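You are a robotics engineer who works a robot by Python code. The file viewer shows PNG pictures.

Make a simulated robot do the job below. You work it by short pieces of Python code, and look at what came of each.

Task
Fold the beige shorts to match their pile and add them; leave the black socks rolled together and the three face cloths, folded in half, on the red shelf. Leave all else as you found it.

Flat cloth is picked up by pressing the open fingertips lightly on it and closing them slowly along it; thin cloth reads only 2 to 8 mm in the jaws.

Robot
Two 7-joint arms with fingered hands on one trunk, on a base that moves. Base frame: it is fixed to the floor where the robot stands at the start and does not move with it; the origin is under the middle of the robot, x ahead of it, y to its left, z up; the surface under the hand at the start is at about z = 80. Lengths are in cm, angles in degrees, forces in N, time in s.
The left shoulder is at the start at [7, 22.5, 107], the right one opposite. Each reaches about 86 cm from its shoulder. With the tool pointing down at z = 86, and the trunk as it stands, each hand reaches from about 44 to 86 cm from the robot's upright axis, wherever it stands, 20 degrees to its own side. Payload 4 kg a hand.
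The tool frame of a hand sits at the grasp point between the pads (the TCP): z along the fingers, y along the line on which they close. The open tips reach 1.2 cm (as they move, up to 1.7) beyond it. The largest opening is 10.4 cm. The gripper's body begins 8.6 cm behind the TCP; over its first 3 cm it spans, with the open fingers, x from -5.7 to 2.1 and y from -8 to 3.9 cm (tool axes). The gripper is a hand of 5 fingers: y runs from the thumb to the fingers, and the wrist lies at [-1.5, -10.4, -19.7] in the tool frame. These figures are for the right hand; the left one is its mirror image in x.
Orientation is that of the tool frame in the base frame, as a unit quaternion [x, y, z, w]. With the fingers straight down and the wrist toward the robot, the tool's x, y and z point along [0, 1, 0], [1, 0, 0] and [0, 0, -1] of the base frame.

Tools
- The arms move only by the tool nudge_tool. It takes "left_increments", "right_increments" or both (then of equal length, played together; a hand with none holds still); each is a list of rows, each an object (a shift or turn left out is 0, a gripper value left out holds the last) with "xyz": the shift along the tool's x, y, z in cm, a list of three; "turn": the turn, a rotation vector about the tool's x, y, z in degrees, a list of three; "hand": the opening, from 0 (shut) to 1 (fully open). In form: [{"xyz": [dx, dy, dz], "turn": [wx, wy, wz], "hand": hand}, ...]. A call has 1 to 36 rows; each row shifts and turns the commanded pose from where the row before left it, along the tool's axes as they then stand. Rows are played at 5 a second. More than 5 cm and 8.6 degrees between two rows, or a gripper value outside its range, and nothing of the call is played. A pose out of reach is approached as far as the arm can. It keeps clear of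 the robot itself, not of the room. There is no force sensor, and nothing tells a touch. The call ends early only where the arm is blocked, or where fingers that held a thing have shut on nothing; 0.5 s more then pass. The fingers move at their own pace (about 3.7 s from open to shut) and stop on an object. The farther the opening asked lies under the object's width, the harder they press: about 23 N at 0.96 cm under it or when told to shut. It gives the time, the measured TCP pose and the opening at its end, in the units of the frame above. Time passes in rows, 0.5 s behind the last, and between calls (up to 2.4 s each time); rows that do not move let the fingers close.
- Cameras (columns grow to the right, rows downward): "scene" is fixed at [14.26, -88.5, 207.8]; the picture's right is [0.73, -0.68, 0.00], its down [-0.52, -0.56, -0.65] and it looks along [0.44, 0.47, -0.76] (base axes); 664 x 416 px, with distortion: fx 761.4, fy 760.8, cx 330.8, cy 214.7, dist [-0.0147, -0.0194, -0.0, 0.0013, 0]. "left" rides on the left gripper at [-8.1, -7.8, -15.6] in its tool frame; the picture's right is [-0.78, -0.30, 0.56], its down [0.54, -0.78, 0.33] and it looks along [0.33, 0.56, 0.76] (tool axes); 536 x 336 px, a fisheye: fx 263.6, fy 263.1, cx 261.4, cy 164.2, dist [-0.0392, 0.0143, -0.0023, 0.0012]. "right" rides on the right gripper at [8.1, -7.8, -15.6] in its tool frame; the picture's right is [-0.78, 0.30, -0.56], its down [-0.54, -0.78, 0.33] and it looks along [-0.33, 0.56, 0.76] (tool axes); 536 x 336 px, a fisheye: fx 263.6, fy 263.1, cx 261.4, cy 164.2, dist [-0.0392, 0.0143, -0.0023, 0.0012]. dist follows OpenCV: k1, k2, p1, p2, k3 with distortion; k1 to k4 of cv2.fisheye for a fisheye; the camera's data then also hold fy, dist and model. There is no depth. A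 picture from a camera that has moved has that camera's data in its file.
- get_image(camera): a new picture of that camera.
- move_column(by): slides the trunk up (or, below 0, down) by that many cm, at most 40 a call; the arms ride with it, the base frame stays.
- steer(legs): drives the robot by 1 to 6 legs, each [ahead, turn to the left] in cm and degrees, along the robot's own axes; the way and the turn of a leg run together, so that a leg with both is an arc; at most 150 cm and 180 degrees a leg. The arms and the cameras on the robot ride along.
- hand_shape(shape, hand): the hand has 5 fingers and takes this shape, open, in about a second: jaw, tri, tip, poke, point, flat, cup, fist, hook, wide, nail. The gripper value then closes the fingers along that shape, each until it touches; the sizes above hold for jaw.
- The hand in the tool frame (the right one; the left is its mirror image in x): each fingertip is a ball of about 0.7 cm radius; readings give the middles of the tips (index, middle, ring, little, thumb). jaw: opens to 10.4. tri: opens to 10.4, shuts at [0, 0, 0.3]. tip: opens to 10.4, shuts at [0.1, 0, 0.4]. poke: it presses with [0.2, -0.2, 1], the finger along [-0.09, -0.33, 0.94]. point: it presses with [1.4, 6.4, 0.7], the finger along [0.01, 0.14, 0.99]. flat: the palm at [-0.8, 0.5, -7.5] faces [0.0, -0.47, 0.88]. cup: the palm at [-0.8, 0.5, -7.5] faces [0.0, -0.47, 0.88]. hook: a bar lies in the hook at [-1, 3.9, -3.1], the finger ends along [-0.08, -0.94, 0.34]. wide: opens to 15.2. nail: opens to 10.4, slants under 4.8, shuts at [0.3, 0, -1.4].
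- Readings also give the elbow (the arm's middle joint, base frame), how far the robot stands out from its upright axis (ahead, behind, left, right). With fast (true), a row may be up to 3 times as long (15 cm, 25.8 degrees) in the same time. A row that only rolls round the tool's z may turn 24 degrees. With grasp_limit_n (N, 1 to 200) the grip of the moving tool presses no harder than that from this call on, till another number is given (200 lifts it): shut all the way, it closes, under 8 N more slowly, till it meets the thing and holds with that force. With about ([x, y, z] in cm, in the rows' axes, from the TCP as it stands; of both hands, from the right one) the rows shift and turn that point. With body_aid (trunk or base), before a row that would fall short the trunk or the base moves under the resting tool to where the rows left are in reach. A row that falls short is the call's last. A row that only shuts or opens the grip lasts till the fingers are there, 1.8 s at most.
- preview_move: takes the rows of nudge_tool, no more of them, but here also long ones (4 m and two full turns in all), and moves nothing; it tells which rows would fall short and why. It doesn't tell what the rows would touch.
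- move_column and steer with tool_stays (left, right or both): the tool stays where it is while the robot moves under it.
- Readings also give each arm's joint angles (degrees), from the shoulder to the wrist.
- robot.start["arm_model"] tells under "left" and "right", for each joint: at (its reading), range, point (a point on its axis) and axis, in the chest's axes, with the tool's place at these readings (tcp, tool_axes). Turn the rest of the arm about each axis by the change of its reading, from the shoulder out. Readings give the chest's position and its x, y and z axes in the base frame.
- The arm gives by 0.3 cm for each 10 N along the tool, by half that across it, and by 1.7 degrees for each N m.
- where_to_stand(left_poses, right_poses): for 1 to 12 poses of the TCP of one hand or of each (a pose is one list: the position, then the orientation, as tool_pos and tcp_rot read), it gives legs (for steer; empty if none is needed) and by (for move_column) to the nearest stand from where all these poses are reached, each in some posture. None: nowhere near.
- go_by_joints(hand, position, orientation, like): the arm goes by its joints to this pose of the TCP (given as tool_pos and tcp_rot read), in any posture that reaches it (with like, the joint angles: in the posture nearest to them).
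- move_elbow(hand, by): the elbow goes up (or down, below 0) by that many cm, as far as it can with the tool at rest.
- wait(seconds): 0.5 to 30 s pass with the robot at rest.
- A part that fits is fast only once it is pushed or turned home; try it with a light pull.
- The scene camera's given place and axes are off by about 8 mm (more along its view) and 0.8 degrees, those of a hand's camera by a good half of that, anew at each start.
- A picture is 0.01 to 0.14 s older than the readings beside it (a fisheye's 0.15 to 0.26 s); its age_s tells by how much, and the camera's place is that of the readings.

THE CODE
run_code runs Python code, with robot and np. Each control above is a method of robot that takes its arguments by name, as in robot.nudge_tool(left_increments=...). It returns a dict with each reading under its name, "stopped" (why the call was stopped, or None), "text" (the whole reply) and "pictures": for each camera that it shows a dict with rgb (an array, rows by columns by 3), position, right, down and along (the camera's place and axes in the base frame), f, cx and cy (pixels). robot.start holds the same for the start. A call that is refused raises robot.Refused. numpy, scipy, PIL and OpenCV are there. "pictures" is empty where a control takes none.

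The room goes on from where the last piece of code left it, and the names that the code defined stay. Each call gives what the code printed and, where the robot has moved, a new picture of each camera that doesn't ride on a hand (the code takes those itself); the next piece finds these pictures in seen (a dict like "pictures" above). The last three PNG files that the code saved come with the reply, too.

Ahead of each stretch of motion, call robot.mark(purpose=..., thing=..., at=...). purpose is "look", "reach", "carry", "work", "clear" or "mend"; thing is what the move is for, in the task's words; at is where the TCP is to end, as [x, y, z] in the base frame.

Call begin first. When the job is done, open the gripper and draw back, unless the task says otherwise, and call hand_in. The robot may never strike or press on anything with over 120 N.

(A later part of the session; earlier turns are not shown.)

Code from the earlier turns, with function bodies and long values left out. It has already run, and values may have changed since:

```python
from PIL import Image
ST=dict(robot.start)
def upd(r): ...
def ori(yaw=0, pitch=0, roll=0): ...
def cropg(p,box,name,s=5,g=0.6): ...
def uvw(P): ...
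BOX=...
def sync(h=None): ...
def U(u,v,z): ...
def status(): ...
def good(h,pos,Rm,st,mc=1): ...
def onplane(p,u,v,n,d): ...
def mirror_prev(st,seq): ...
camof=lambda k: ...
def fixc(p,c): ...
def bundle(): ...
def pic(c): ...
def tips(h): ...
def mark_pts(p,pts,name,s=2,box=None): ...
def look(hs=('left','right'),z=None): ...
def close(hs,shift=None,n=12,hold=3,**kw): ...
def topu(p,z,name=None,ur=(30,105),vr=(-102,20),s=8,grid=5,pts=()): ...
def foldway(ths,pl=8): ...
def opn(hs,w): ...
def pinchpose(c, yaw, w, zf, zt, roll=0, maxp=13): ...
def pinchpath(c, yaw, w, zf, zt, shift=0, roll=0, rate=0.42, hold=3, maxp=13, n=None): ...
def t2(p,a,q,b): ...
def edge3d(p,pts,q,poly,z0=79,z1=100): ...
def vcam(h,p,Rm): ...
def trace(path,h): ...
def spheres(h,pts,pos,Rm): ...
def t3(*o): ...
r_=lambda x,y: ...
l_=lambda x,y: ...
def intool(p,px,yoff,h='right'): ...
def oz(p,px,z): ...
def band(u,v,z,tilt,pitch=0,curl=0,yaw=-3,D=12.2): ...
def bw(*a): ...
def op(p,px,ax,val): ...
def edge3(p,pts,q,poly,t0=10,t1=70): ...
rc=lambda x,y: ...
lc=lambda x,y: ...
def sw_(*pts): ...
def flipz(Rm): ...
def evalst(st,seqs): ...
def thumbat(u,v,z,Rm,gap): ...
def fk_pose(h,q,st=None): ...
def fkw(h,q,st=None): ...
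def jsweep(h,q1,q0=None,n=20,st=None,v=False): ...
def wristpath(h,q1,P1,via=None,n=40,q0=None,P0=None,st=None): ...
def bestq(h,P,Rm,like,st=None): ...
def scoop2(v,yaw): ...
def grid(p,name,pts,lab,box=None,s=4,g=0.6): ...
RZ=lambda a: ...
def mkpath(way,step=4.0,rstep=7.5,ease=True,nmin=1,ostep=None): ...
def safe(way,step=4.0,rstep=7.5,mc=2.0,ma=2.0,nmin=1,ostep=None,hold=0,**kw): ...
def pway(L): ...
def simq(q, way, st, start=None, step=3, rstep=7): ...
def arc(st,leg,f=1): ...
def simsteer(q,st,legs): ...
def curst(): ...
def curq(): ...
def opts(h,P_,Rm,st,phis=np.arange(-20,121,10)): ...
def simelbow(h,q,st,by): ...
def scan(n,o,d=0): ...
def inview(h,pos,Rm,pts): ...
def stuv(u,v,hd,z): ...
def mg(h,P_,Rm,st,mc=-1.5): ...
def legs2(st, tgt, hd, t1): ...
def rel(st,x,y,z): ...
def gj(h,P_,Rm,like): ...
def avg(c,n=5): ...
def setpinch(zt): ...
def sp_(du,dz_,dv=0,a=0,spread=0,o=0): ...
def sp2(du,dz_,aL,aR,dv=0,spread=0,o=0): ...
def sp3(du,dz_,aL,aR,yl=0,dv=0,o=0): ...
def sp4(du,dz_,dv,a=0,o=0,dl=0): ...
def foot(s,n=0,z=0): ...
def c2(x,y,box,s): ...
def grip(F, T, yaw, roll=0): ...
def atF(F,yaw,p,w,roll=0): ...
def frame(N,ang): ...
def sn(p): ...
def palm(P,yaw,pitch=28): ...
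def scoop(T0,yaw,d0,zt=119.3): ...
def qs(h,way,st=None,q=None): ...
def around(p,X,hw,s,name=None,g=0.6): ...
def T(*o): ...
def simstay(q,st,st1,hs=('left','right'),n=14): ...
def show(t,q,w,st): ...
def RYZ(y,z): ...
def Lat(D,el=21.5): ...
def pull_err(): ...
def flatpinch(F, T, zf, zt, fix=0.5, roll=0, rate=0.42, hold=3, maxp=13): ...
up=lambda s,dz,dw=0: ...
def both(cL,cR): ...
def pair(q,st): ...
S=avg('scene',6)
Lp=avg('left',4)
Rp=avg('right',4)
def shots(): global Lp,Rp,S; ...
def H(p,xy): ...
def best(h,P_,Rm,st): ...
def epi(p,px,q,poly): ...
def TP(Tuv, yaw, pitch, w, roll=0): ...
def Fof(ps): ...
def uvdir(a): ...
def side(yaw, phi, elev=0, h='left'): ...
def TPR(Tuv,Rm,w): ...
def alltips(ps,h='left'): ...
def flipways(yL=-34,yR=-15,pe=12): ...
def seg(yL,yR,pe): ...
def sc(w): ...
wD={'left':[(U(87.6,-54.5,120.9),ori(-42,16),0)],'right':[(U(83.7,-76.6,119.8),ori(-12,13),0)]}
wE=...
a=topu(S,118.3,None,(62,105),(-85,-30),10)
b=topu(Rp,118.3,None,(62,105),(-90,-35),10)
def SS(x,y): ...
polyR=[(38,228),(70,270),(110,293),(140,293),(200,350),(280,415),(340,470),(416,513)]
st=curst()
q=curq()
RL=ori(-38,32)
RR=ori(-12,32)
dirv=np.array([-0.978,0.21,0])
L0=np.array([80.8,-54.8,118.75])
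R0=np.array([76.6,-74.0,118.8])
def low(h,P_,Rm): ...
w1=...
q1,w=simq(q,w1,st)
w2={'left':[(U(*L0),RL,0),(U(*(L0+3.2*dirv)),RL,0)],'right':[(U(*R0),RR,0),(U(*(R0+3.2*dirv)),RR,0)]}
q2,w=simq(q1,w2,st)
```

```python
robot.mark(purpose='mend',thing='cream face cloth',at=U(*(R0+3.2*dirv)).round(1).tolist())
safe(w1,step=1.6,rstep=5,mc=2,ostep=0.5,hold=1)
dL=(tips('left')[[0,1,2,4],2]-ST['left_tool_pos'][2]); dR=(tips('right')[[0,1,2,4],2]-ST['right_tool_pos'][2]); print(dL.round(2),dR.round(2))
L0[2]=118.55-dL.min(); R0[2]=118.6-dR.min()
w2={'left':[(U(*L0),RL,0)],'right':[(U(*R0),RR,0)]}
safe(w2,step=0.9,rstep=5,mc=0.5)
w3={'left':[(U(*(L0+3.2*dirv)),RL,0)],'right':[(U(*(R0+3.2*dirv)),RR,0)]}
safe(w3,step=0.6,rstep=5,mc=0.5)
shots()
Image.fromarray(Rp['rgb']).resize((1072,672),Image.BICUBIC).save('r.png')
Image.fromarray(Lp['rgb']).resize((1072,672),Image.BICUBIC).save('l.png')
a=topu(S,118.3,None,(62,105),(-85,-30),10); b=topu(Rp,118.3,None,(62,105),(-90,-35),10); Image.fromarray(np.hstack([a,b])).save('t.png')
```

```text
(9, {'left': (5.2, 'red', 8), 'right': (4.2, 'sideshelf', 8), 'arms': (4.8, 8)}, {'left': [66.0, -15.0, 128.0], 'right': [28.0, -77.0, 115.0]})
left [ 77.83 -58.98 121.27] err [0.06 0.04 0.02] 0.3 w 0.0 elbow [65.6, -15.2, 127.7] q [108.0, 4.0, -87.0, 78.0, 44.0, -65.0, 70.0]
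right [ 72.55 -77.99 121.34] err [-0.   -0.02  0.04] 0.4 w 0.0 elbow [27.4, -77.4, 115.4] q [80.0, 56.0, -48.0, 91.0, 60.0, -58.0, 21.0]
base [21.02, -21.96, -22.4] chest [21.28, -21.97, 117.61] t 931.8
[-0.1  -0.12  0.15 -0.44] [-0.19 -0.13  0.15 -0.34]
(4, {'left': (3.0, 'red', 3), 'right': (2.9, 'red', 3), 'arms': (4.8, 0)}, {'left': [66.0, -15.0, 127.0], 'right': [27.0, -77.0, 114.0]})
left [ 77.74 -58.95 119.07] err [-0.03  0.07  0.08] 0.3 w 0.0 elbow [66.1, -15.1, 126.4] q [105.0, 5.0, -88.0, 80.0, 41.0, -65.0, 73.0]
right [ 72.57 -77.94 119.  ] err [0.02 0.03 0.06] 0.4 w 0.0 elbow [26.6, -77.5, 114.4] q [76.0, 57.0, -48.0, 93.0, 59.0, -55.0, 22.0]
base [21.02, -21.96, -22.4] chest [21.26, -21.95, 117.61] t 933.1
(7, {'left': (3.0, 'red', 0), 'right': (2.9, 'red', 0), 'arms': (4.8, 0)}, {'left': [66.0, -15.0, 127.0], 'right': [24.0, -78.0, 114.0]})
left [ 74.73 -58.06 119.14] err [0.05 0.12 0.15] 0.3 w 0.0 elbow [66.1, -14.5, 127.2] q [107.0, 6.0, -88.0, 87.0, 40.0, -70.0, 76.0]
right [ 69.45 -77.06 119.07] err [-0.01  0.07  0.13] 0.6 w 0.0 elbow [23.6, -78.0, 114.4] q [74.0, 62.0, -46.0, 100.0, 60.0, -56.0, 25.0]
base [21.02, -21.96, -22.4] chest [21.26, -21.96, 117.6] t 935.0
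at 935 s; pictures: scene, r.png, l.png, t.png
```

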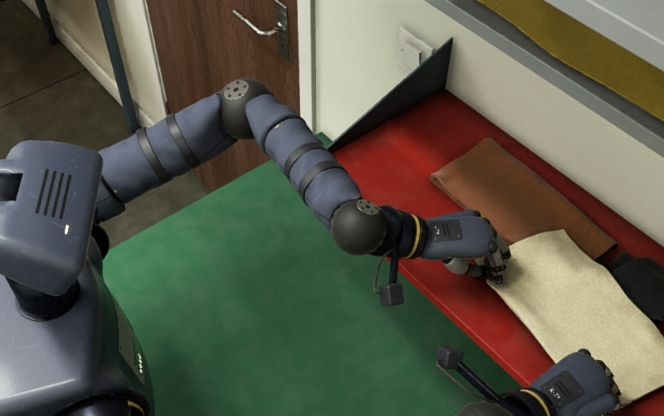

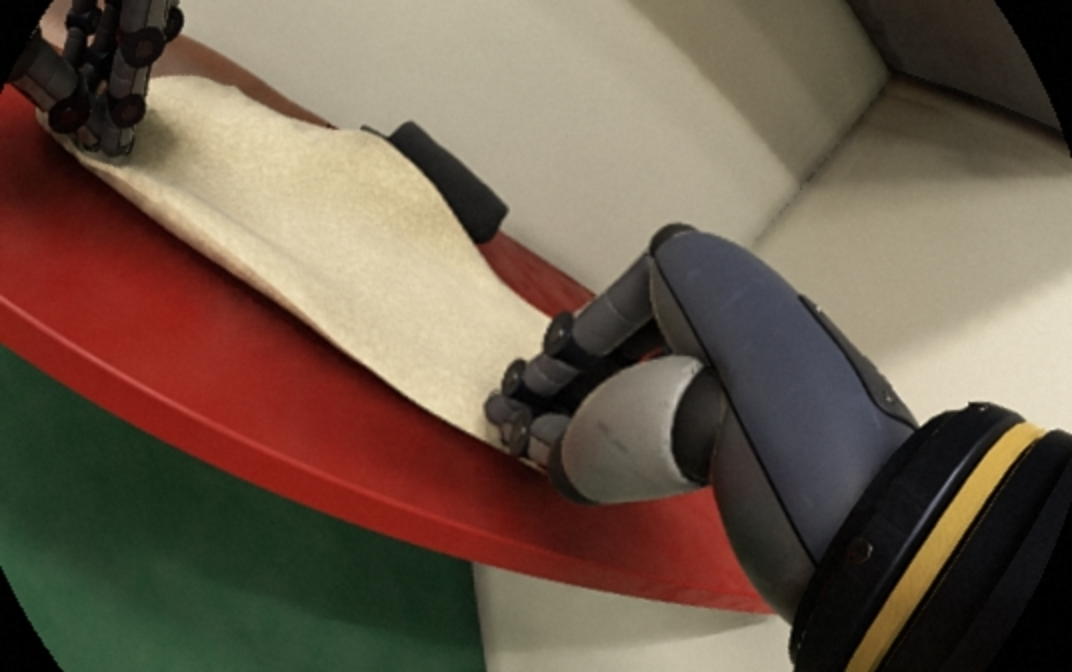

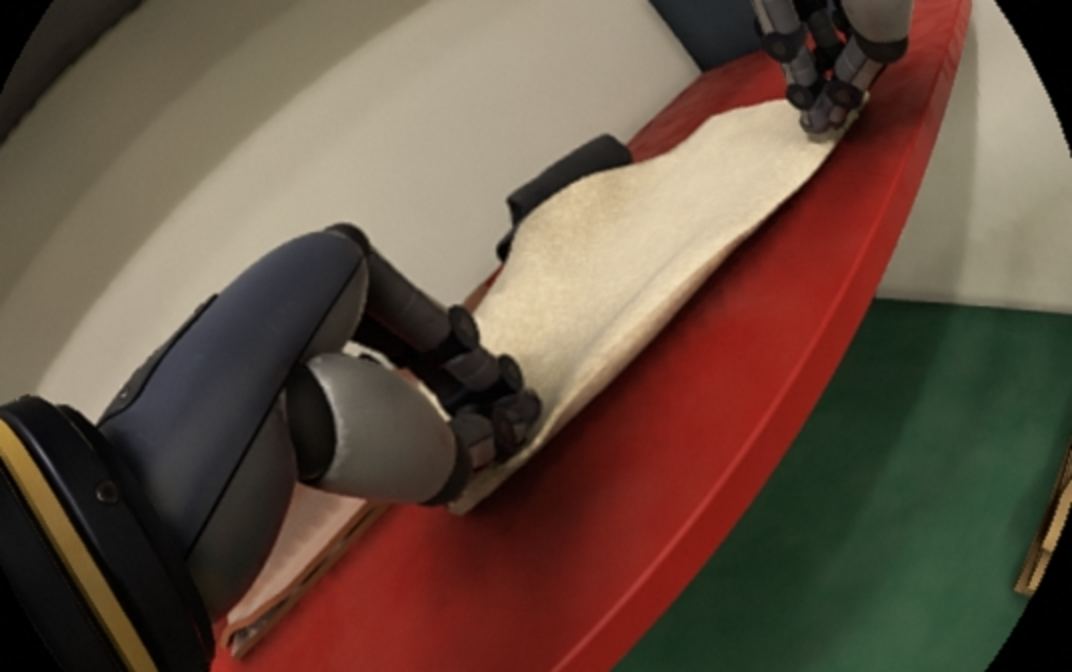

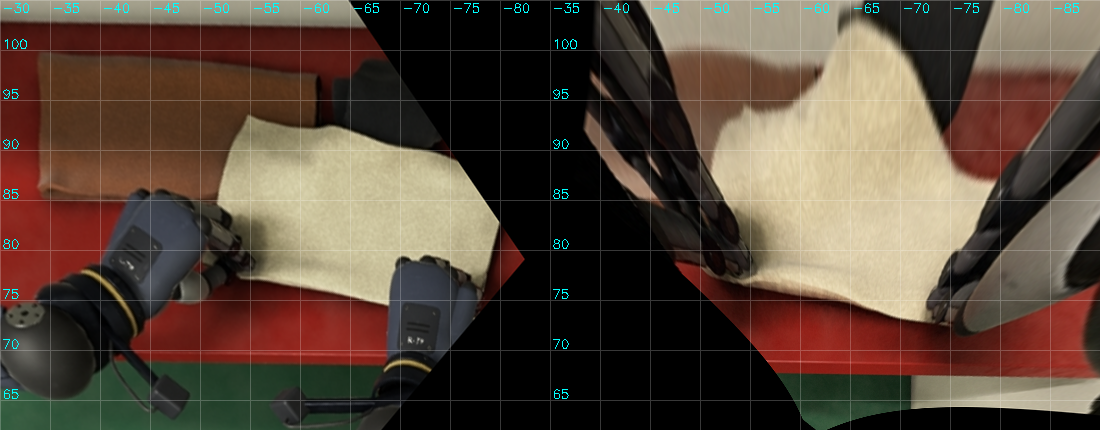

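```python
L1=L0+[1.2,-0.2,0]; R1=R0+[1.2,-0.2,0]; L1[2]-=0.38; R1[2]-=0.42
robot.mark(purpose='mend',thing='cream face cloth',at=U(*(R1+1.8*dirv)).round(1).tolist())
w2={'left':[(U(*(L0+3.0*dirv+[0,0,1.6])),RL,0),(U(*(L1+[0,0,1.8])),RL,0),(U(*L1),RL,0)],'right':[(U(*(R0+3.0*dirv+[0,0,1.8])),RR,0),(U(*(R1+[0,0,2])),RR,0),(U(*R1),RR,0)]}
safe(w2,step=1.2,rstep=5,mc=0.5)
print(tips('left')[:,2].round(2),tips('right')[:,2].round(2))
w3={'left':[(U(*(L1+1.8*dirv)),RL,0)],'right':[(U(*(R1+1.8*dirv)),RR,0)]}
safe(w3,step=0.5,rstep=5,mc=0.5)
S0=S; shots()
a=topu(S0,118.3,None,(62,105),(-85,-30),11); b=topu(S,118.3,None,(62,105),(-85,-30),11); Image.fromarray(np.hstack([a,b])).save('t.png')
Image.fromarray(Rp['rgb']).resize((1072,672),Image.BICUBIC).save('r.png')
Image.fromarray(Lp['rgb']).resize((1072,672),Image.BICUBIC).save('l.png')
```

```text
(8, {'left': (2.6, 'red', 7), 'right': (2.5, 'red', 7), 'arms': (4.8, 0)}, {'left': [66.0, -15.0, 126.0], 'right': [28.0, -77.0, 114.0]})
left [ 78.95 -59.15 118.73] err [-0.01  0.14  0.12] 0.3 w 0.0 elbow [66.1, -15.2, 126.2] q [105.0, 5.0, -88.0, 78.0, 41.0, -63.0, 72.0]
right [ 73.76 -78.21 118.62] err [0.02 0.02 0.1 ] 0.4 w 0.0 elbow [27.7, -77.1, 114.0] q [76.0, 55.0, -47.0, 90.0, 58.0, -55.0, 21.0]
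base [21.02, -21.96, -22.4] chest [21.26, -21.95, 117.62] t 937.6
[118.52 118.51 118.6  119.85 119.36] [118.39 118.45 118.53 119.78 118.32]
(5, {'left': (2.6, 'red', 0), 'right': (2.5, 'red', 0), 'arms': (4.8, 0)}, {'left': [66.0, -15.0, 126.0], 'right': [26.0, -78.0, 114.0]})
left [ 77.31 -58.69 118.69] err [0.09 0.12 0.08] 0.3 w 0.0 elbow [66.2, -14.9, 126.3] q [105.0, 6.0, -88.0, 82.0, 40.0, -66.0, 74.0]
right [ 72.03 -77.74 118.57] err [0.03 0.02 0.05] 0.4 w 0.0 elbow [26.1, -77.5, 113.9] q [75.0, 58.0, -46.0, 94.0, 59.0, -56.0, 22.0]
base [21.02, -21.96, -22.4] chest [21.28, -21.96, 117.62] t 939.3
at 939 s; pictures: scene, t.png, r.png, l.png
```

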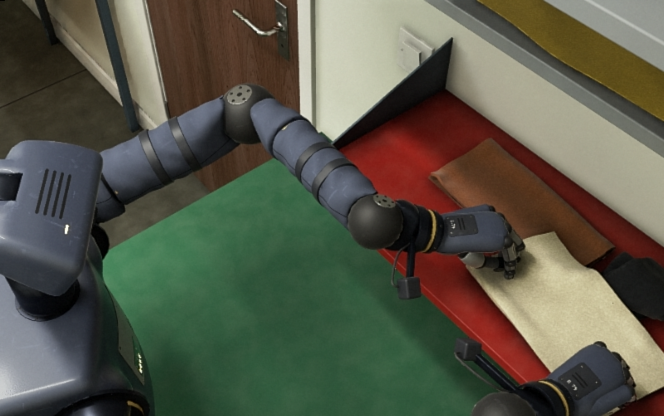

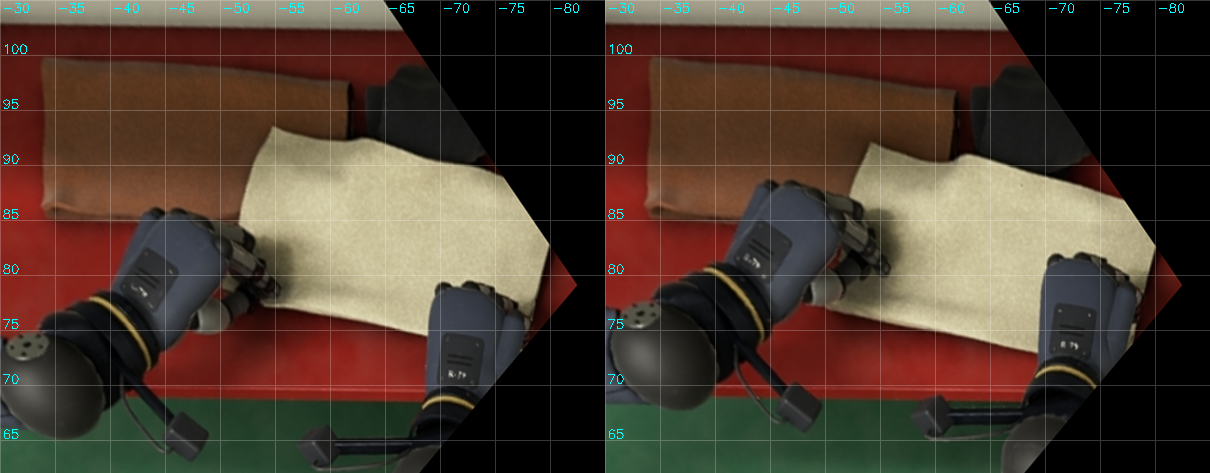

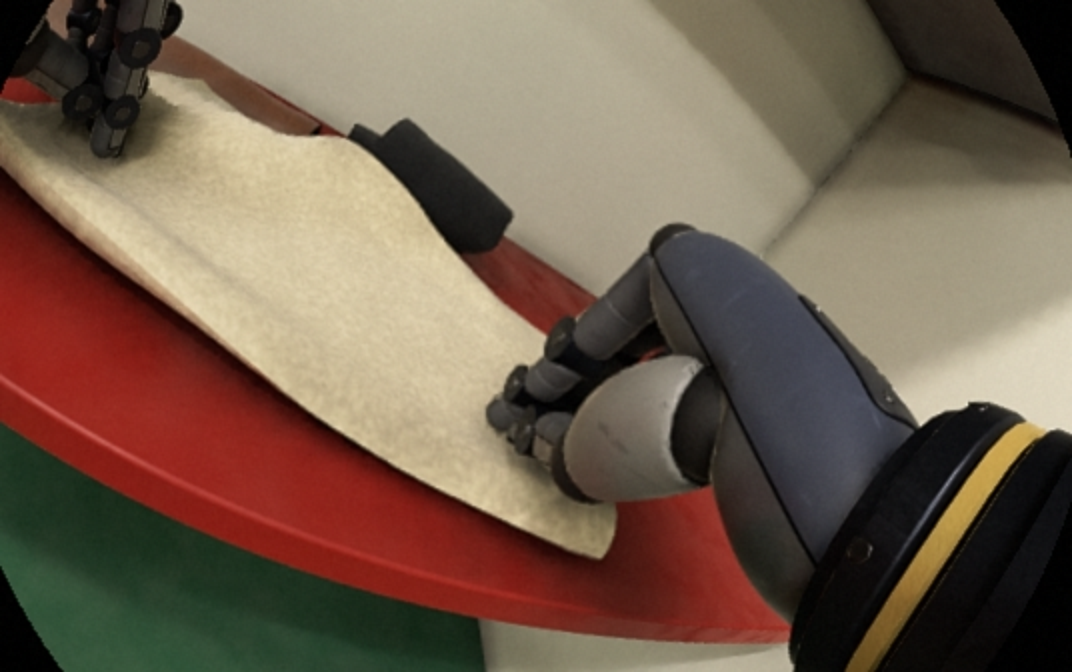

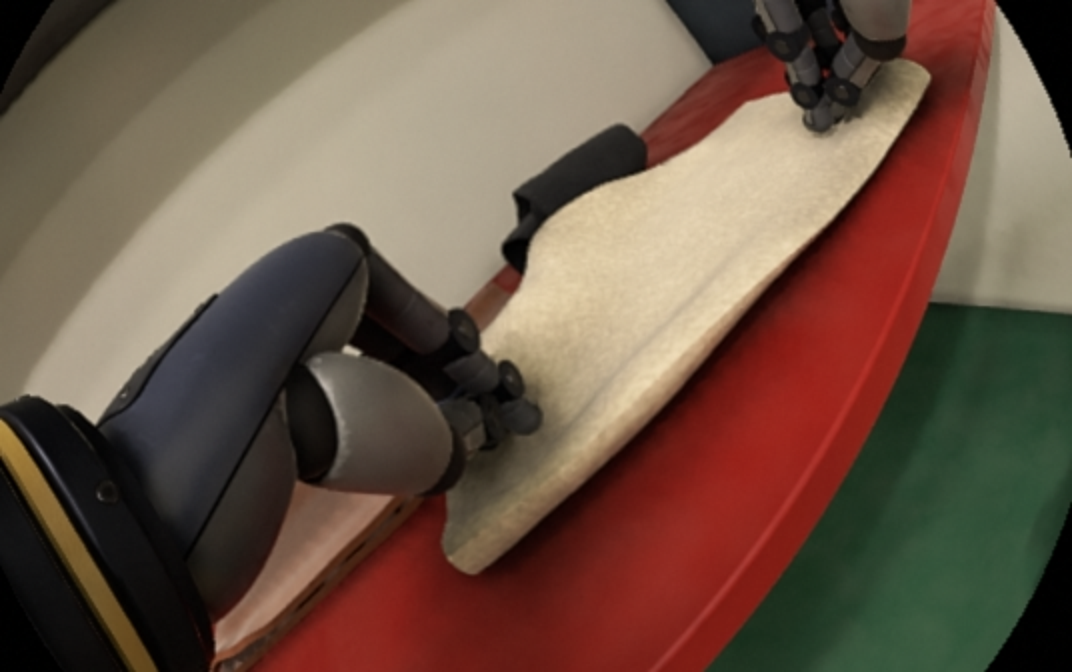

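```python
st=curst(); q=curq()
RL2=ori(-46,36); RR2=ori(-8,32)
La=np.array([94.0,-57.8,118.4]); Ra=np.array([80.5,-64.5,118.58])
w1={'left':[(U(80.5,-54.5,121.5),ori(-40,33),0),(U(88,-55.5,124),ori(-44,35),0),(U(*(La+[0,0,2.5])),RL2,0)],'right':[(U(76.2,-73.5,121.5),RR,0),(U(78,-69,122.5),ori(-10,32),0),(U(*(Ra+[0,0,2.5])),RR2,0)]}
q1,w=simq(q,w1,st); show('1',q1,w,st); print(pair(q1,st))
w2={'left':[(U(*La),RL2,0),(U(*(La+[1.3,-0.2,0])),RL2,0)],'right':[(U(*Ra),RR2,0),(U(*(Ra+1.3*dirv)),RR2,0)]}
q2,w=simq(q1,w2,st); show('2',q2,w,st)
```

```text
1 {'l': ([101, -5, -84, 38, 58, -35, 36], [65, -17, 124]), 'r': ([81, 45, -50, 93, 53, -62, 28], [37, -73, 115])} {'left': (3.1, 'red', 7), 'left_lim': (18, 7), 'right': (3.9, 'red', 0), 'right_lim': (51, 0), 'arms': (4.4, 3)}
(np.float64(5.3), np.int64(14), np.int64(14), array([ 76., -53., 129.]), array([ 65., -55., 131.]), np.float64(2.8), np.float64(2.8))
2 {'l': ([99, -6, -85, 34, 59, -32, 34], [65, -18, 123]), 'r': ([77, 48, -50, 98, 51, -61, 31], [35, -74, 114])} {'left': (1.9, 'red', 1), 'left_lim': (17, 1), 'right': (2.5, 'red', 1), 'right_lim': (46, 1), 'arms': (5.3, 0)}
at 939 s; pictures: none, as the robot has not moved
```

```python
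robot.mark(purpose='mend',thing='cream face cloth',at=U(*(Ra+1.3*dirv)).round(1).tolist())
safe(w1,step=2,rstep=5,mc=1.5)
dL=(tips('left')[[0,1,2,4],2]-ST['left_tool_pos'][2]); dR=(tips('right')[[0,1,2,4],2]-ST['right_tool_pos'][2]); print(dL.round(2),dR.round(2))
La[2]=118.15-np.sort(dL)[1]; Ra[2]=118.36-np.sort(dR)[1]; print(La,Ra)
safe({'left':[(U(*La),RL2,0)],'right':[(U(*Ra),RR2,0)]},step=0.9,rstep=5,mc=0.5)
print(tips('left')[:,2].round(2),tips('right')[:,2].round(2))
safe({'left':[(U(*(La+[1.3,-0.2,0])),RL2,0)],'right':[(U(*(Ra+1.3*dirv)),RR2,0)]},step=0.4,rstep=5,mc=0.5)
S0=S; shots()
a=topu(S0,118.3,None,(62,105),(-85,-30),11); b=topu(S,118.3,None,(62,105),(-85,-30),11); Image.fromarray(np.hstack([a,b])).save('t.png')
Image.fromarray(Rp['rgb']).resize((1072,672),Image.BICUBIC).save('r.png')
Image.fromarray(Lp['rgb']).resize((1072,672),Image.BICUBIC).save('l.png')
```

```text
(11, {'left': (2.9, 'red', 10), 'right': (3.4, 'red', 0), 'arms': (4.4, 5)}, {'left': [64.0, -20.0, 124.0], 'right': [33.0, -75.0, 115.0]})
left [ 90.81 -62.65 120.97] err [0.02 0.07 0.07] 0.3 w 0.04 elbow [64.3, -20.1, 124.3] q [101.0, -4.0, -84.0, 39.0, 57.0, -36.0, 37.0]
right [ 76.99 -68.69 121.14] err [0.04 0.   0.06] 0.3 w 0.0 elbow [33.0, -75.4, 115.1] q [81.0, 46.0, -50.0, 94.0, 53.0, -62.0, 28.0]
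base [21.02, -21.96, -22.4] chest [21.27, -21.98, 117.59] t 941.9
[-0.29 -0.24  0.21  0.59] [-0.07 -0.14  0.13 -0.28]
[ 94.         -57.8        118.38615025] [ 80.5        -64.5        118.49682119]
(4, {'left': (1.8, 'red', 3), 'right': (2.5, 'red', 3), 'arms': (5.3, 0)}, {'left': [65.0, -20.0, 123.0], 'right': [32.0, -76.0, 114.0]})
left [ 90.79 -62.57 118.73] err [-0.    0.15  0.34] 0.3 w 0.2 elbow [64.9, -19.5, 123.1] q [99.0, -3.0, -85.0, 42.0, 53.0, -35.0, 41.0]
right [ 76.9  -68.61 118.67] err [-0.05  0.08  0.17] 0.3 w 0.0 elbow [32.2, -75.6, 113.8] q [78.0, 47.0, -50.0, 96.0, 51.0, -60.0, 30.0]
base [21.02, -21.96, -22.4] chest [21.23, -21.92, 117.6] t 943.1
[118.48 118.43 118.62 119.91 118.3 ] [118.41 118.42 118.62 119.74 118.65]
(5, {'left': (1.7, 'red', 0), 'right': (2.5, 'red', 0), 'arms': (5.6, 0)}, {'left': [64.0, -21.0, 123.0], 'right': [31.0, -76.0, 114.0]})
left [ 92.01 -62.82 118.61] err [-0.07  0.17  0.22] 0.4 w 0.0 elbow [64.1, -20.9, 122.9] q [99.0, -6.0, -84.0, 36.0, 57.0, -33.0, 35.0]
right [ 75.61 -68.32 118.61] err [-0.09  0.03  0.11] 0.3 w 0.0 elbow [31.2, -76.0, 113.7] q [77.0, 48.0, -50.0, 99.0, 51.0, -60.0, 31.0]
base [21.02, -21.96, -22.4] chest [21.21, -21.93, 117.59] t 944.8
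at 947 s; pictures: scene, t.png, r.png, l.png
```

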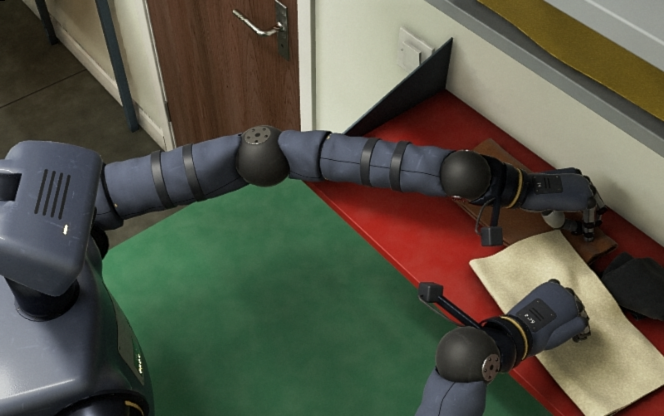

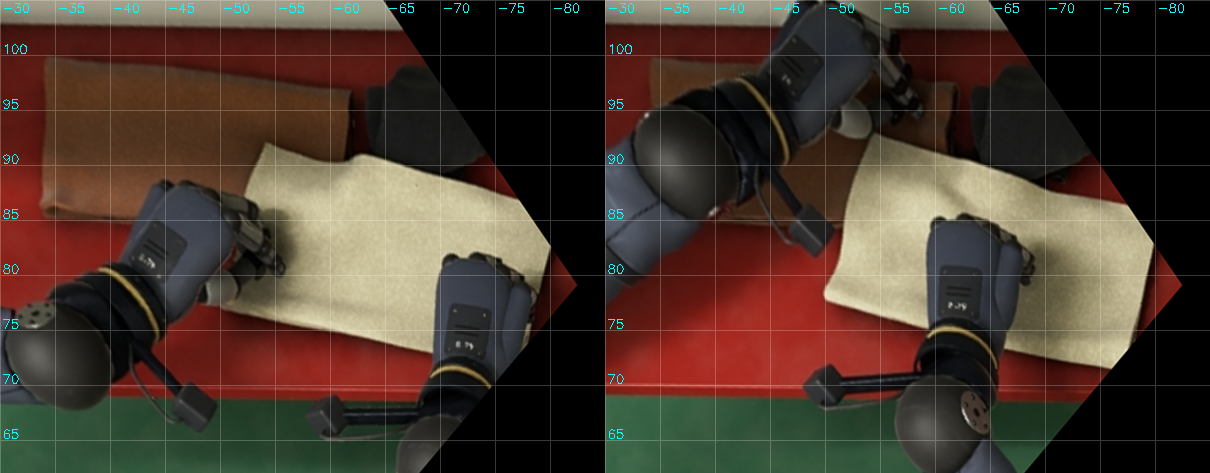

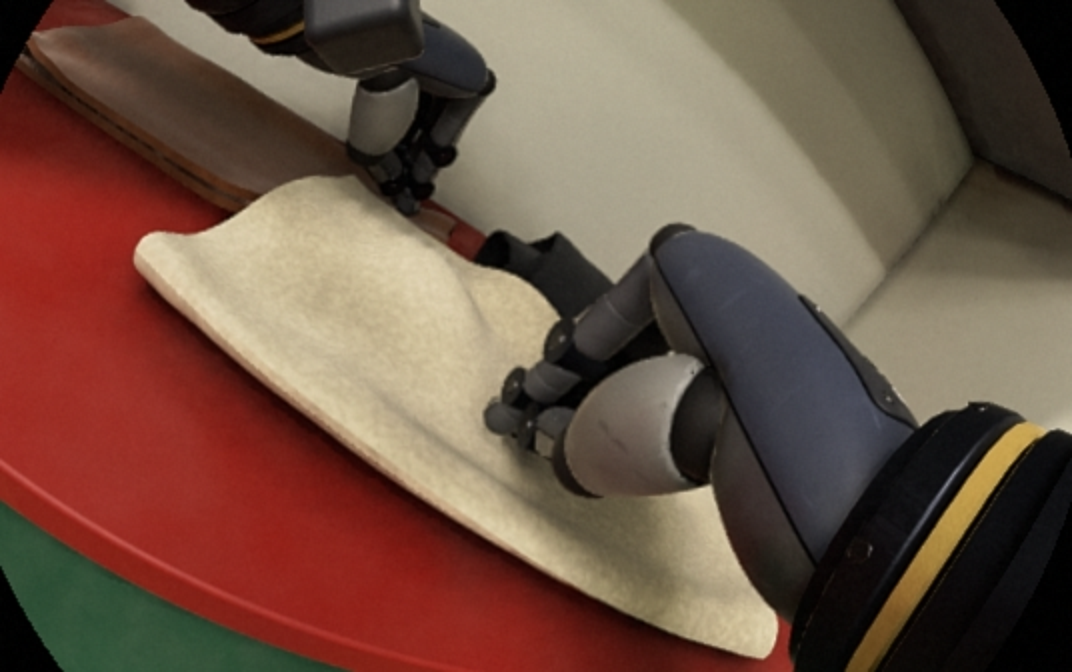

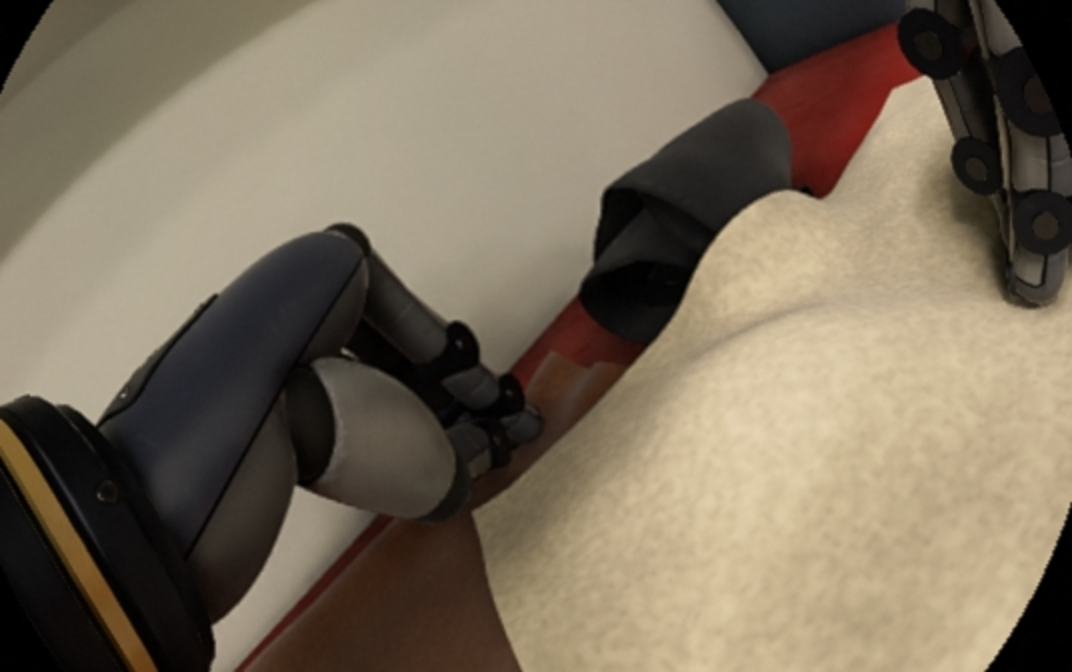

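```python
st=curst(); q=curq()
w1={'left':[(U(95,-57.5,121.5),RL2,0.5),(U(88,-48,127),ori(-40,36),2),(U(78,-39,128),ori(-34,36),3)],'right':[(U(79,-64.3,121.5),RR2,0.5),(U(77,-66,125),ori(-8,32),2),(U(74.5,-68,126.5),ori(-6,32),3)]}
q1,w=simq(q,w1,st); show('1',q1,w,st)
tgt=(6.2,-18,-11.7)
for e in (0,-5):
    qq=dict(q1)
    if e: qq['right']=simelbow('right',q1['right'],st,e)
    for legs in ([[-15.3,10.7]],[[-8,0],[-7.4,10.7]]):
        s2,w=simsteer(qq,st,legs); print(e,legs,np.round(s2,1),w,{h:uvw(fkw(h,qq[h],s2)[0]).round(1) for h in qq}, uvw(fkw('right',qq['right'],s2)[2][3]).round())
```

```text
1 {'l': ([115, 29, -82, 107, 48, -76, 73], [66, 2, 130]), 'r': ([85, 53, -45, 95, 65, -67, 20], [33, -75, 117])} {'left': (2.5, 'red', 0), 'left_lim': (17, 0), 'right': (3.6, 'sideshelf', 11), 'right_lim': (46, 0), 'arms': (6.3, 0)}
0 [[-15.3, 10.7]] [  6.4 -17.5 -11.7 117.6] {'left': (11.5, 'red', np.float64(0.0)), 'right': (2.6, 'sideshelf', np.float64(1.0)), 'base': (np.float64(7.0), 'leg')} {'left': array([ 65.6, -24.6, 128. ]), 'right': array([ 67.5, -53.8, 126.5])} [ 28. -69. 117.]
0 [[-8, 0], [-7.4, 10.7]] [  6.6 -16.7 -11.7 117.6] {'left': (11.5, 'red', np.float64(0.0)), 'right': (1.8, 'sideshelf', np.float64(0.64)), 'base': (np.float64(7.0), 'leg')} {'left': array([ 65.7, -23.9, 128. ]), 'right': array([ 67.6, -53. , 126.5])} [ 28. -68. 117.]
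-5 [[-15.3, 10.7]] [  6.4 -17.5 -11.7 117.6] {'left': (11.5, 'red', np.float64(0.0)), 'right': (7.2, 'sideshelf', np.float64(0.55)), 'base': (np.float64(7.0), 'leg')} {'left': array([ 65.6, -24.6, 128. ]), 'right': array([ 67.5, -53.8, 126.5])} [ 32. -65. 112.]
-5 [[-8, 0], [-7.4, 10.7]] [  6.6 -16.7 -11.7 117.6] {'left': (11.5, 'red', np.float64(0.0)), 'right': (5.7, 'sideshelf', np.float64(1.0)), 'base': (np.float64(7.0), 'leg')} {'left': array([ 65.7, -23.9, 128. ]), 'right': array([ 67.6, -53. , 126.5])} [ 33. -64. 112.]
at 947 s; pictures: none, as the robot has not moved
```

```python
robot.mark(purpose='clear',thing='cream face cloth',at=U(74.5,-68,126.5).round(1).tolist())
safe(w1,step=2.5,rstep=6,mc=1.5,ostep=0.55)
shots()
Image.fromarray(Rp['rgb']).resize((1072,672),Image.BICUBIC).save('r.png')
Image.fromarray(Lp['rgb']).resize((1072,672),Image.BICUBIC).save('l.png')
topu(S,118.3,'t.png',(62,105),(-85,-15),12);
```

```text
(14, {'left': (2.3, 'red', 0), 'right': (3.5, 'red', 0), 'arms': (6.3, 0)}, {'left': [67.0, -1.0, 130.0], 'right': [29.0, -77.0, 117.0]})
left [ 75.91 -42.92 128.09] err [0.1  0.17 0.09] 0.3 w 3.08 elbow [66.5, -0.9, 130.7] q [115.0, 29.0, -82.0, 108.0, 48.0, -76.0, 73.0]
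right [ 70.76 -71.81 126.56] err [-0.02  0.06  0.06] 0.1 w 3.12 elbow [28.7, -77.1, 117.4] q [85.0, 53.0, -45.0, 96.0, 66.0, -66.0, 20.0]
base [21.02, -21.96, -22.4] chest [21.29, -21.95, 117.68] t 950.5
at 950 s; pictures: scene, r.png, l.png, t.png
```

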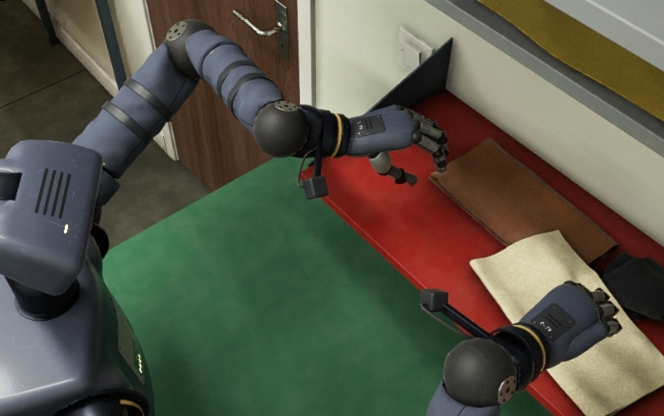

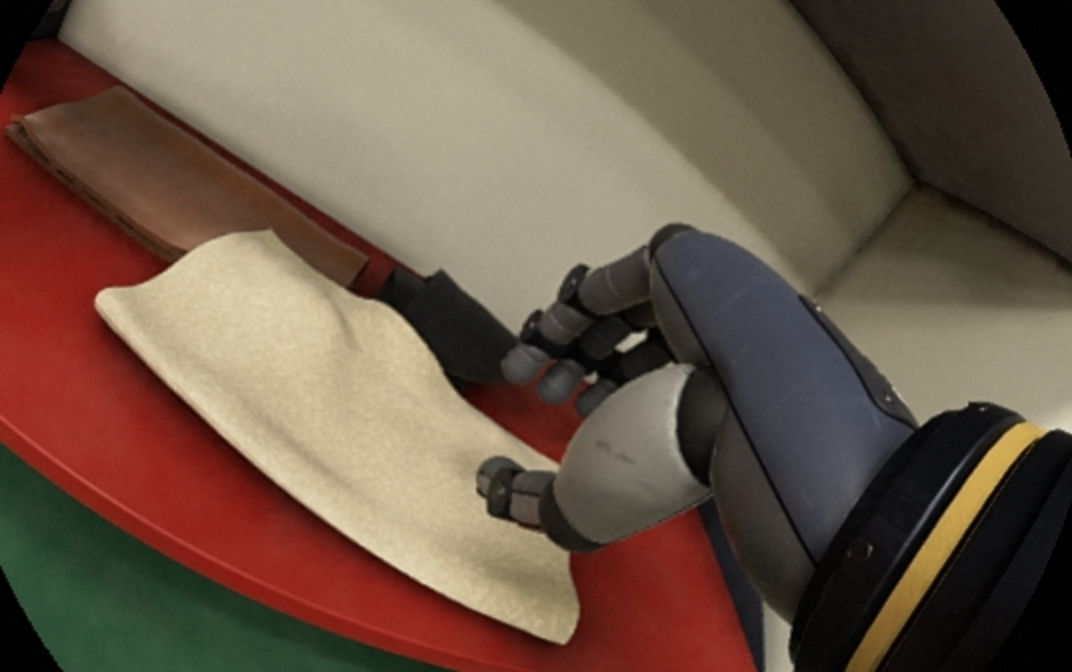

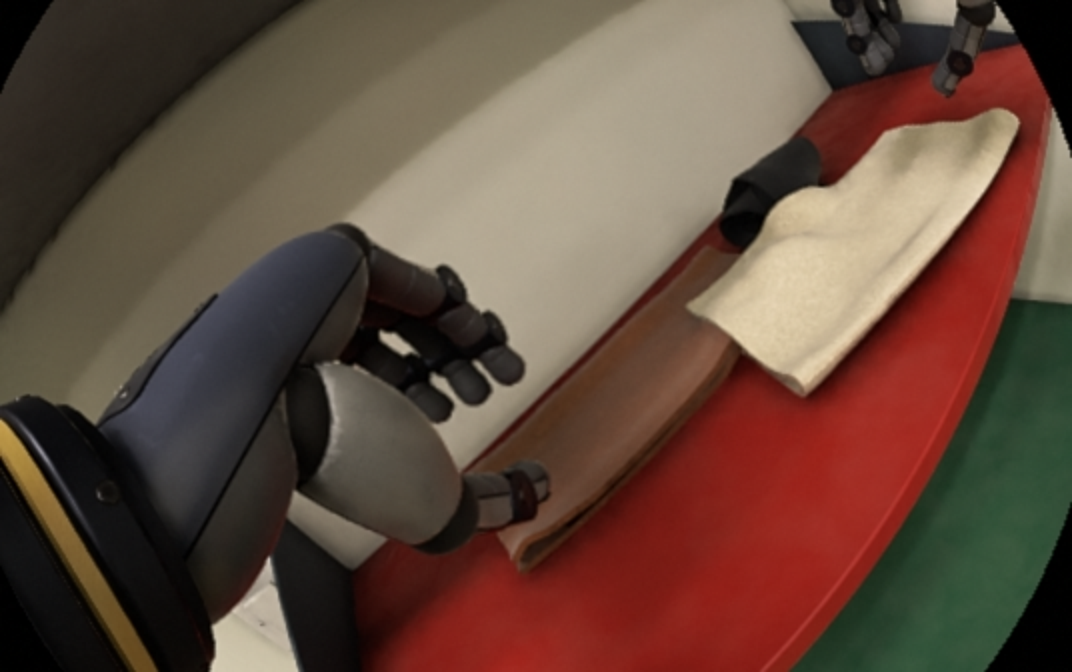

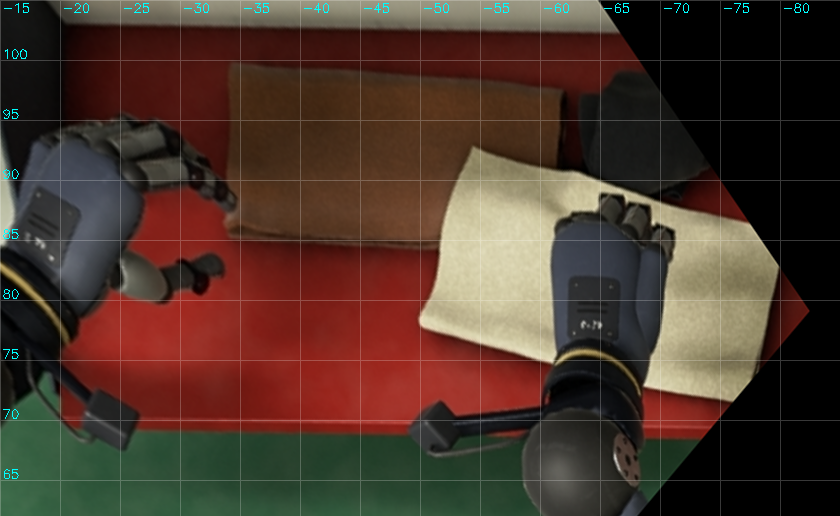

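```python
st=curst(); q=curq(); qq=dict(q); qq['right']=simelbow('right',q['right'],st,-6)
BOX['cloths']=([71,-81,117],[100,-33,120])
s2,w=simsteer(qq,st,[[-15.3,10.7]]); print(s2,w)
for Lt,Rt in [((U(46,-38,98),ori(-65,18),4),(U(54,-64,100),ori(-25,10),4)),((U(46,-38,98),ori(-65,18),4),(U(52,-66,98),ori(-35,20),4)),((U(48,-38,100),ori(-60,10),4),(U(56,-60,102),ori(-10,10),4))]:
    way={'left':[(U(58,-27,118),ori(-40,30),3.5),Lt],'right':[(U(60,-57,120),ori(-10,28),3.5),Rt]}
    q1,w=simq(qq,way,s2); show('w',q1,w,s2)
    pts=[U(37,-52,84),U(44.3,-64,82.5),U(58,-60,82),U(50,-52,81)]
    print(inview('left',*Lt[:2],pts),inview('right',*Rt[:2],pts))
```

```text
(np.float64(6.413693278239913), np.float64(-17.480462339411275), -11.7, 117.68) {'left': (8.5, 'cloths', np.float64(0.0)), 'right': (8.0, 'sideshelf', np.float64(0.55)), 'base': (np.float64(7.0), 'leg')}
w {'l': ([89, 15, -97, 120, 34, -56, 72], [51, 6, 117]), 'r': ([23, 56, -4, 119, 39, -86, 37], [16, -69, 102])} {'left': (11.3, 'red', 4), 'left_lim': (17, 7), 'right': (8.3, 'sideshelf', 0), 'right_lim': (22, 9), 'arms': (11.9, 13)}
[[836, 299], [741, 213], [602, 289], [677, 357]] [[173, 781], [362, 662], [294, 444], [161, 553]]
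w {'l': ([89, 15, -97, 120, 34, -56, 72], [51, 6, 117]), 'r': ([7, 55, 3, 127, 21, -80, 47], [11, -68, 99])} {'left': (11.3, 'red', 4), 'left_lim': (17, 7), 'right': (8.1, 'sideshelf', 7), 'right_lim': (15, 11), 'arms': (9.7, 14)}
[[836, 299], [741, 213], [602, 289], [677, 357]] [[187, 862], [358, 679], [236, 452], [113, 595]]
w {'l': ([95, 12, -95, 114, 50, -60, 67], [51, 4, 120]), 'r': ([30, 54, -8, 117, 49, -84, 25], [18, -68, 102])} {'left': (11.3, 'red', 4), 'left_lim': (20, 5), 'right': (8.3, 'sideshelf', 0), 'right_lim': (24, 5), 'arms': (10.6, 13)}
[[869, 291], [771, 183], [625, 248], [704, 327]] [[159, 758], [367, 697], [348, 491], [203, 558]]
at 950 s; pictures: none, as the robot has not moved
```

```python
robot.mark(purpose='reach',thing='pink face cloth',at=U(46,-38,98).round(1).tolist())
upd(robot.move_elbow(hand='right',by=-6)); sync()
s2,w=simsteer(curq(),curst(),[[-15.3,10.7]]); print(w)
if min(w['left'][0],w['right'][0])>3:
    r=upd(robot.steer(legs=[[-15.3,10.7]])); print(r['stopped']); sync(); status()
    way={'left':[(U(59,-28,120),ori(-38,26),3.5),(U(52,-34,108),ori(-55,14),4)],'right':[(U(61,-57,121),ori(-5,24),3.5),(U(55,-61,108),ori(-10,8),4)]}
    safe(way,step=3.2,rstep=6.5,mc=3)
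shots(); Lp1,Rp1=Lp,Rp
Image.fromarray(Rp['rgb']).resize((1072,672),Image.BICUBIC).save('r.png')
Image.fromarray(Lp['rgb']).resize((1072,672),Image.BICUBIC).save('l.png')
```

```text
{'left': (8.5, 'cloths', np.float64(0.0)), 'right': (7.8, 'sideshelf', np.float64(0.45)), 'base': (np.float64(7.0), 'leg')}
None
left [ 64.47 -28.13 128.09] err [0. 0. 0.] 0.0 w 3.08 elbow [47.4, 11.4, 131.0] q [116.0, 29.0, -83.0, 108.0, 49.0, -76.0, 74.0]
right [ 64.77 -57.46 126.55] err [0. 0. 0.] 0.0 w 3.12 elbow [30.0, -65.9, 111.5] q [72.0, 39.0, -19.0, 96.0, 53.0, -82.0, 11.0]
base [6.86, -17.32, -11.8] chest [6.98, -17.54, 117.63] t 953.8
(10, {'left': (11.2, 'red', 4), 'right': (7.8, 'sideshelf', 2), 'arms': (15.5, 0)}, {'left': [51.0, 6.0, 124.0], 'right': [17.0, -71.0, 106.0]})
left [ 50.01 -36.75 108.01] err [-0.11 -0.03  0.01] 0.2 w 3.98 elbow [50.6, 6.4, 124.0] q [102.0, 21.0, -88.0, 117.0, 58.0, -62.0, 64.0]
right [ 51.66 -63.82 108.03] err [-0.02  0.02  0.03] 0.3 w 3.74 elbow [16.5, -70.8, 105.5] q [41.0, 58.0, -9.0, 116.0, 57.0, -92.0, 25.0]
base [6.86, -17.32, -11.8] chest [6.91, -17.53, 117.61] t 956.2
at 956 s; pictures: scene, r.png, l.png
```

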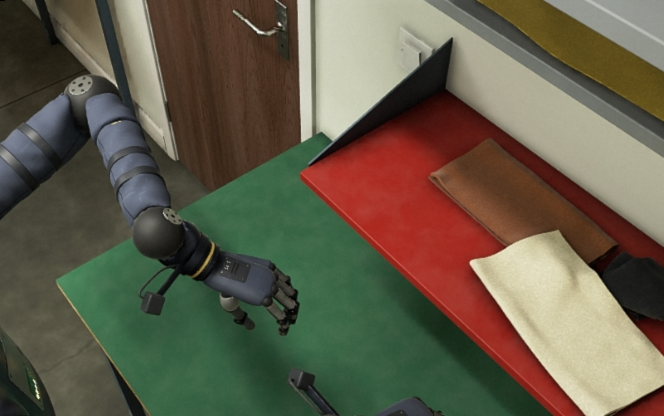

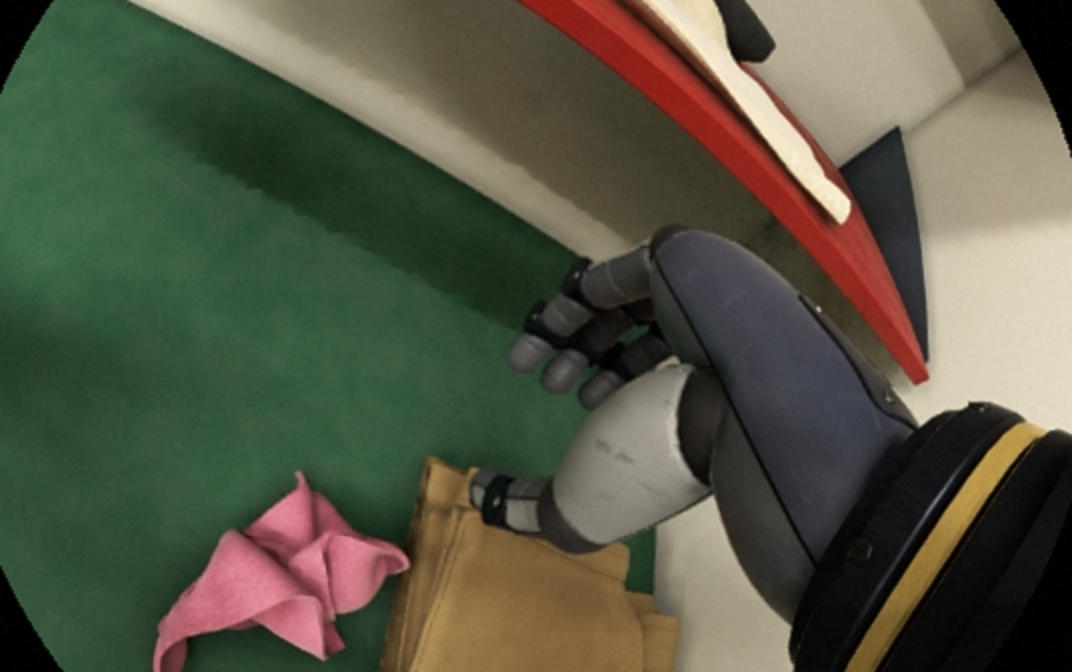

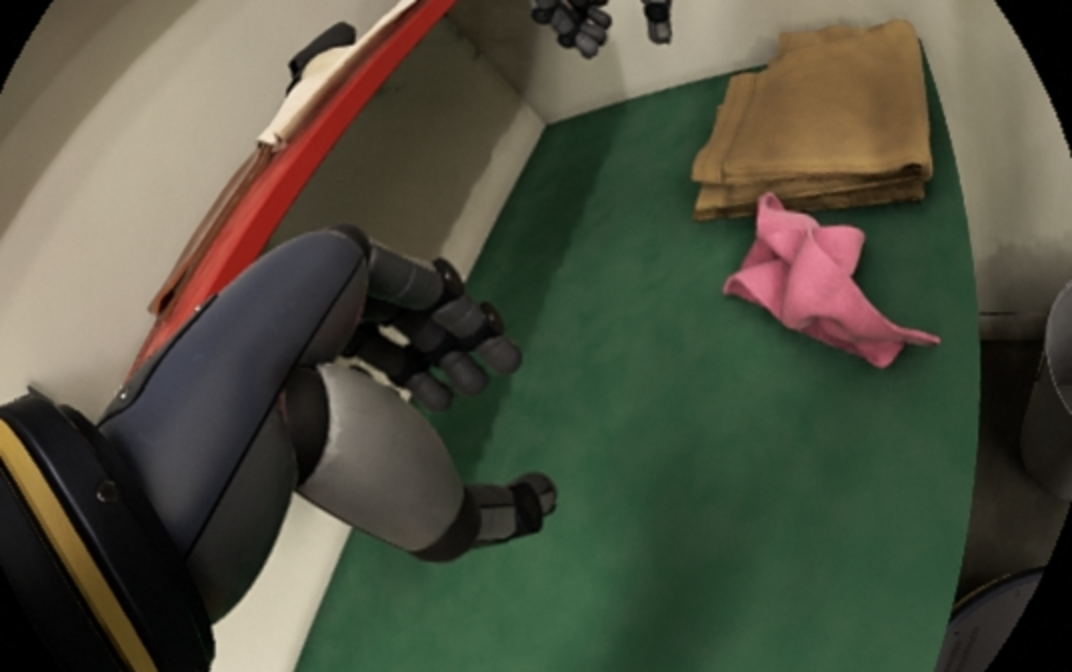

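```python
Lp=avg('left',10); Rp=avg('right',10); Lp1,Rp1=Lp,Rp
bL=(350,85,480,195); bR=(65,225,215,336)
cropg(Lp,bL,'l.png',8,1.0); cropg(Rp,bR,'r.png',7,1.0)
a=topu(Lp,82.5,None,(30,62),(-72,-44),22); b=topu(Rp,82.5,None,(30,62),(-72,-44),22); Image.fromarray(np.hstack([a,b])).save('t.png')
print(uvw(Lp['position']),uvw(Rp['position']))
print('pile top corner',t2(Lp,(693,178),Rp,(432,458)))
```

```text
[ 38.47105547 -30.08511743 120.40891312] [ 46.2166556  -51.97605793 122.68918434]
pile top corner (array([ 60.2, -65.7,  89.7]), 0.32)
at 956 s; pictures: l.png, r.png, t.png
```

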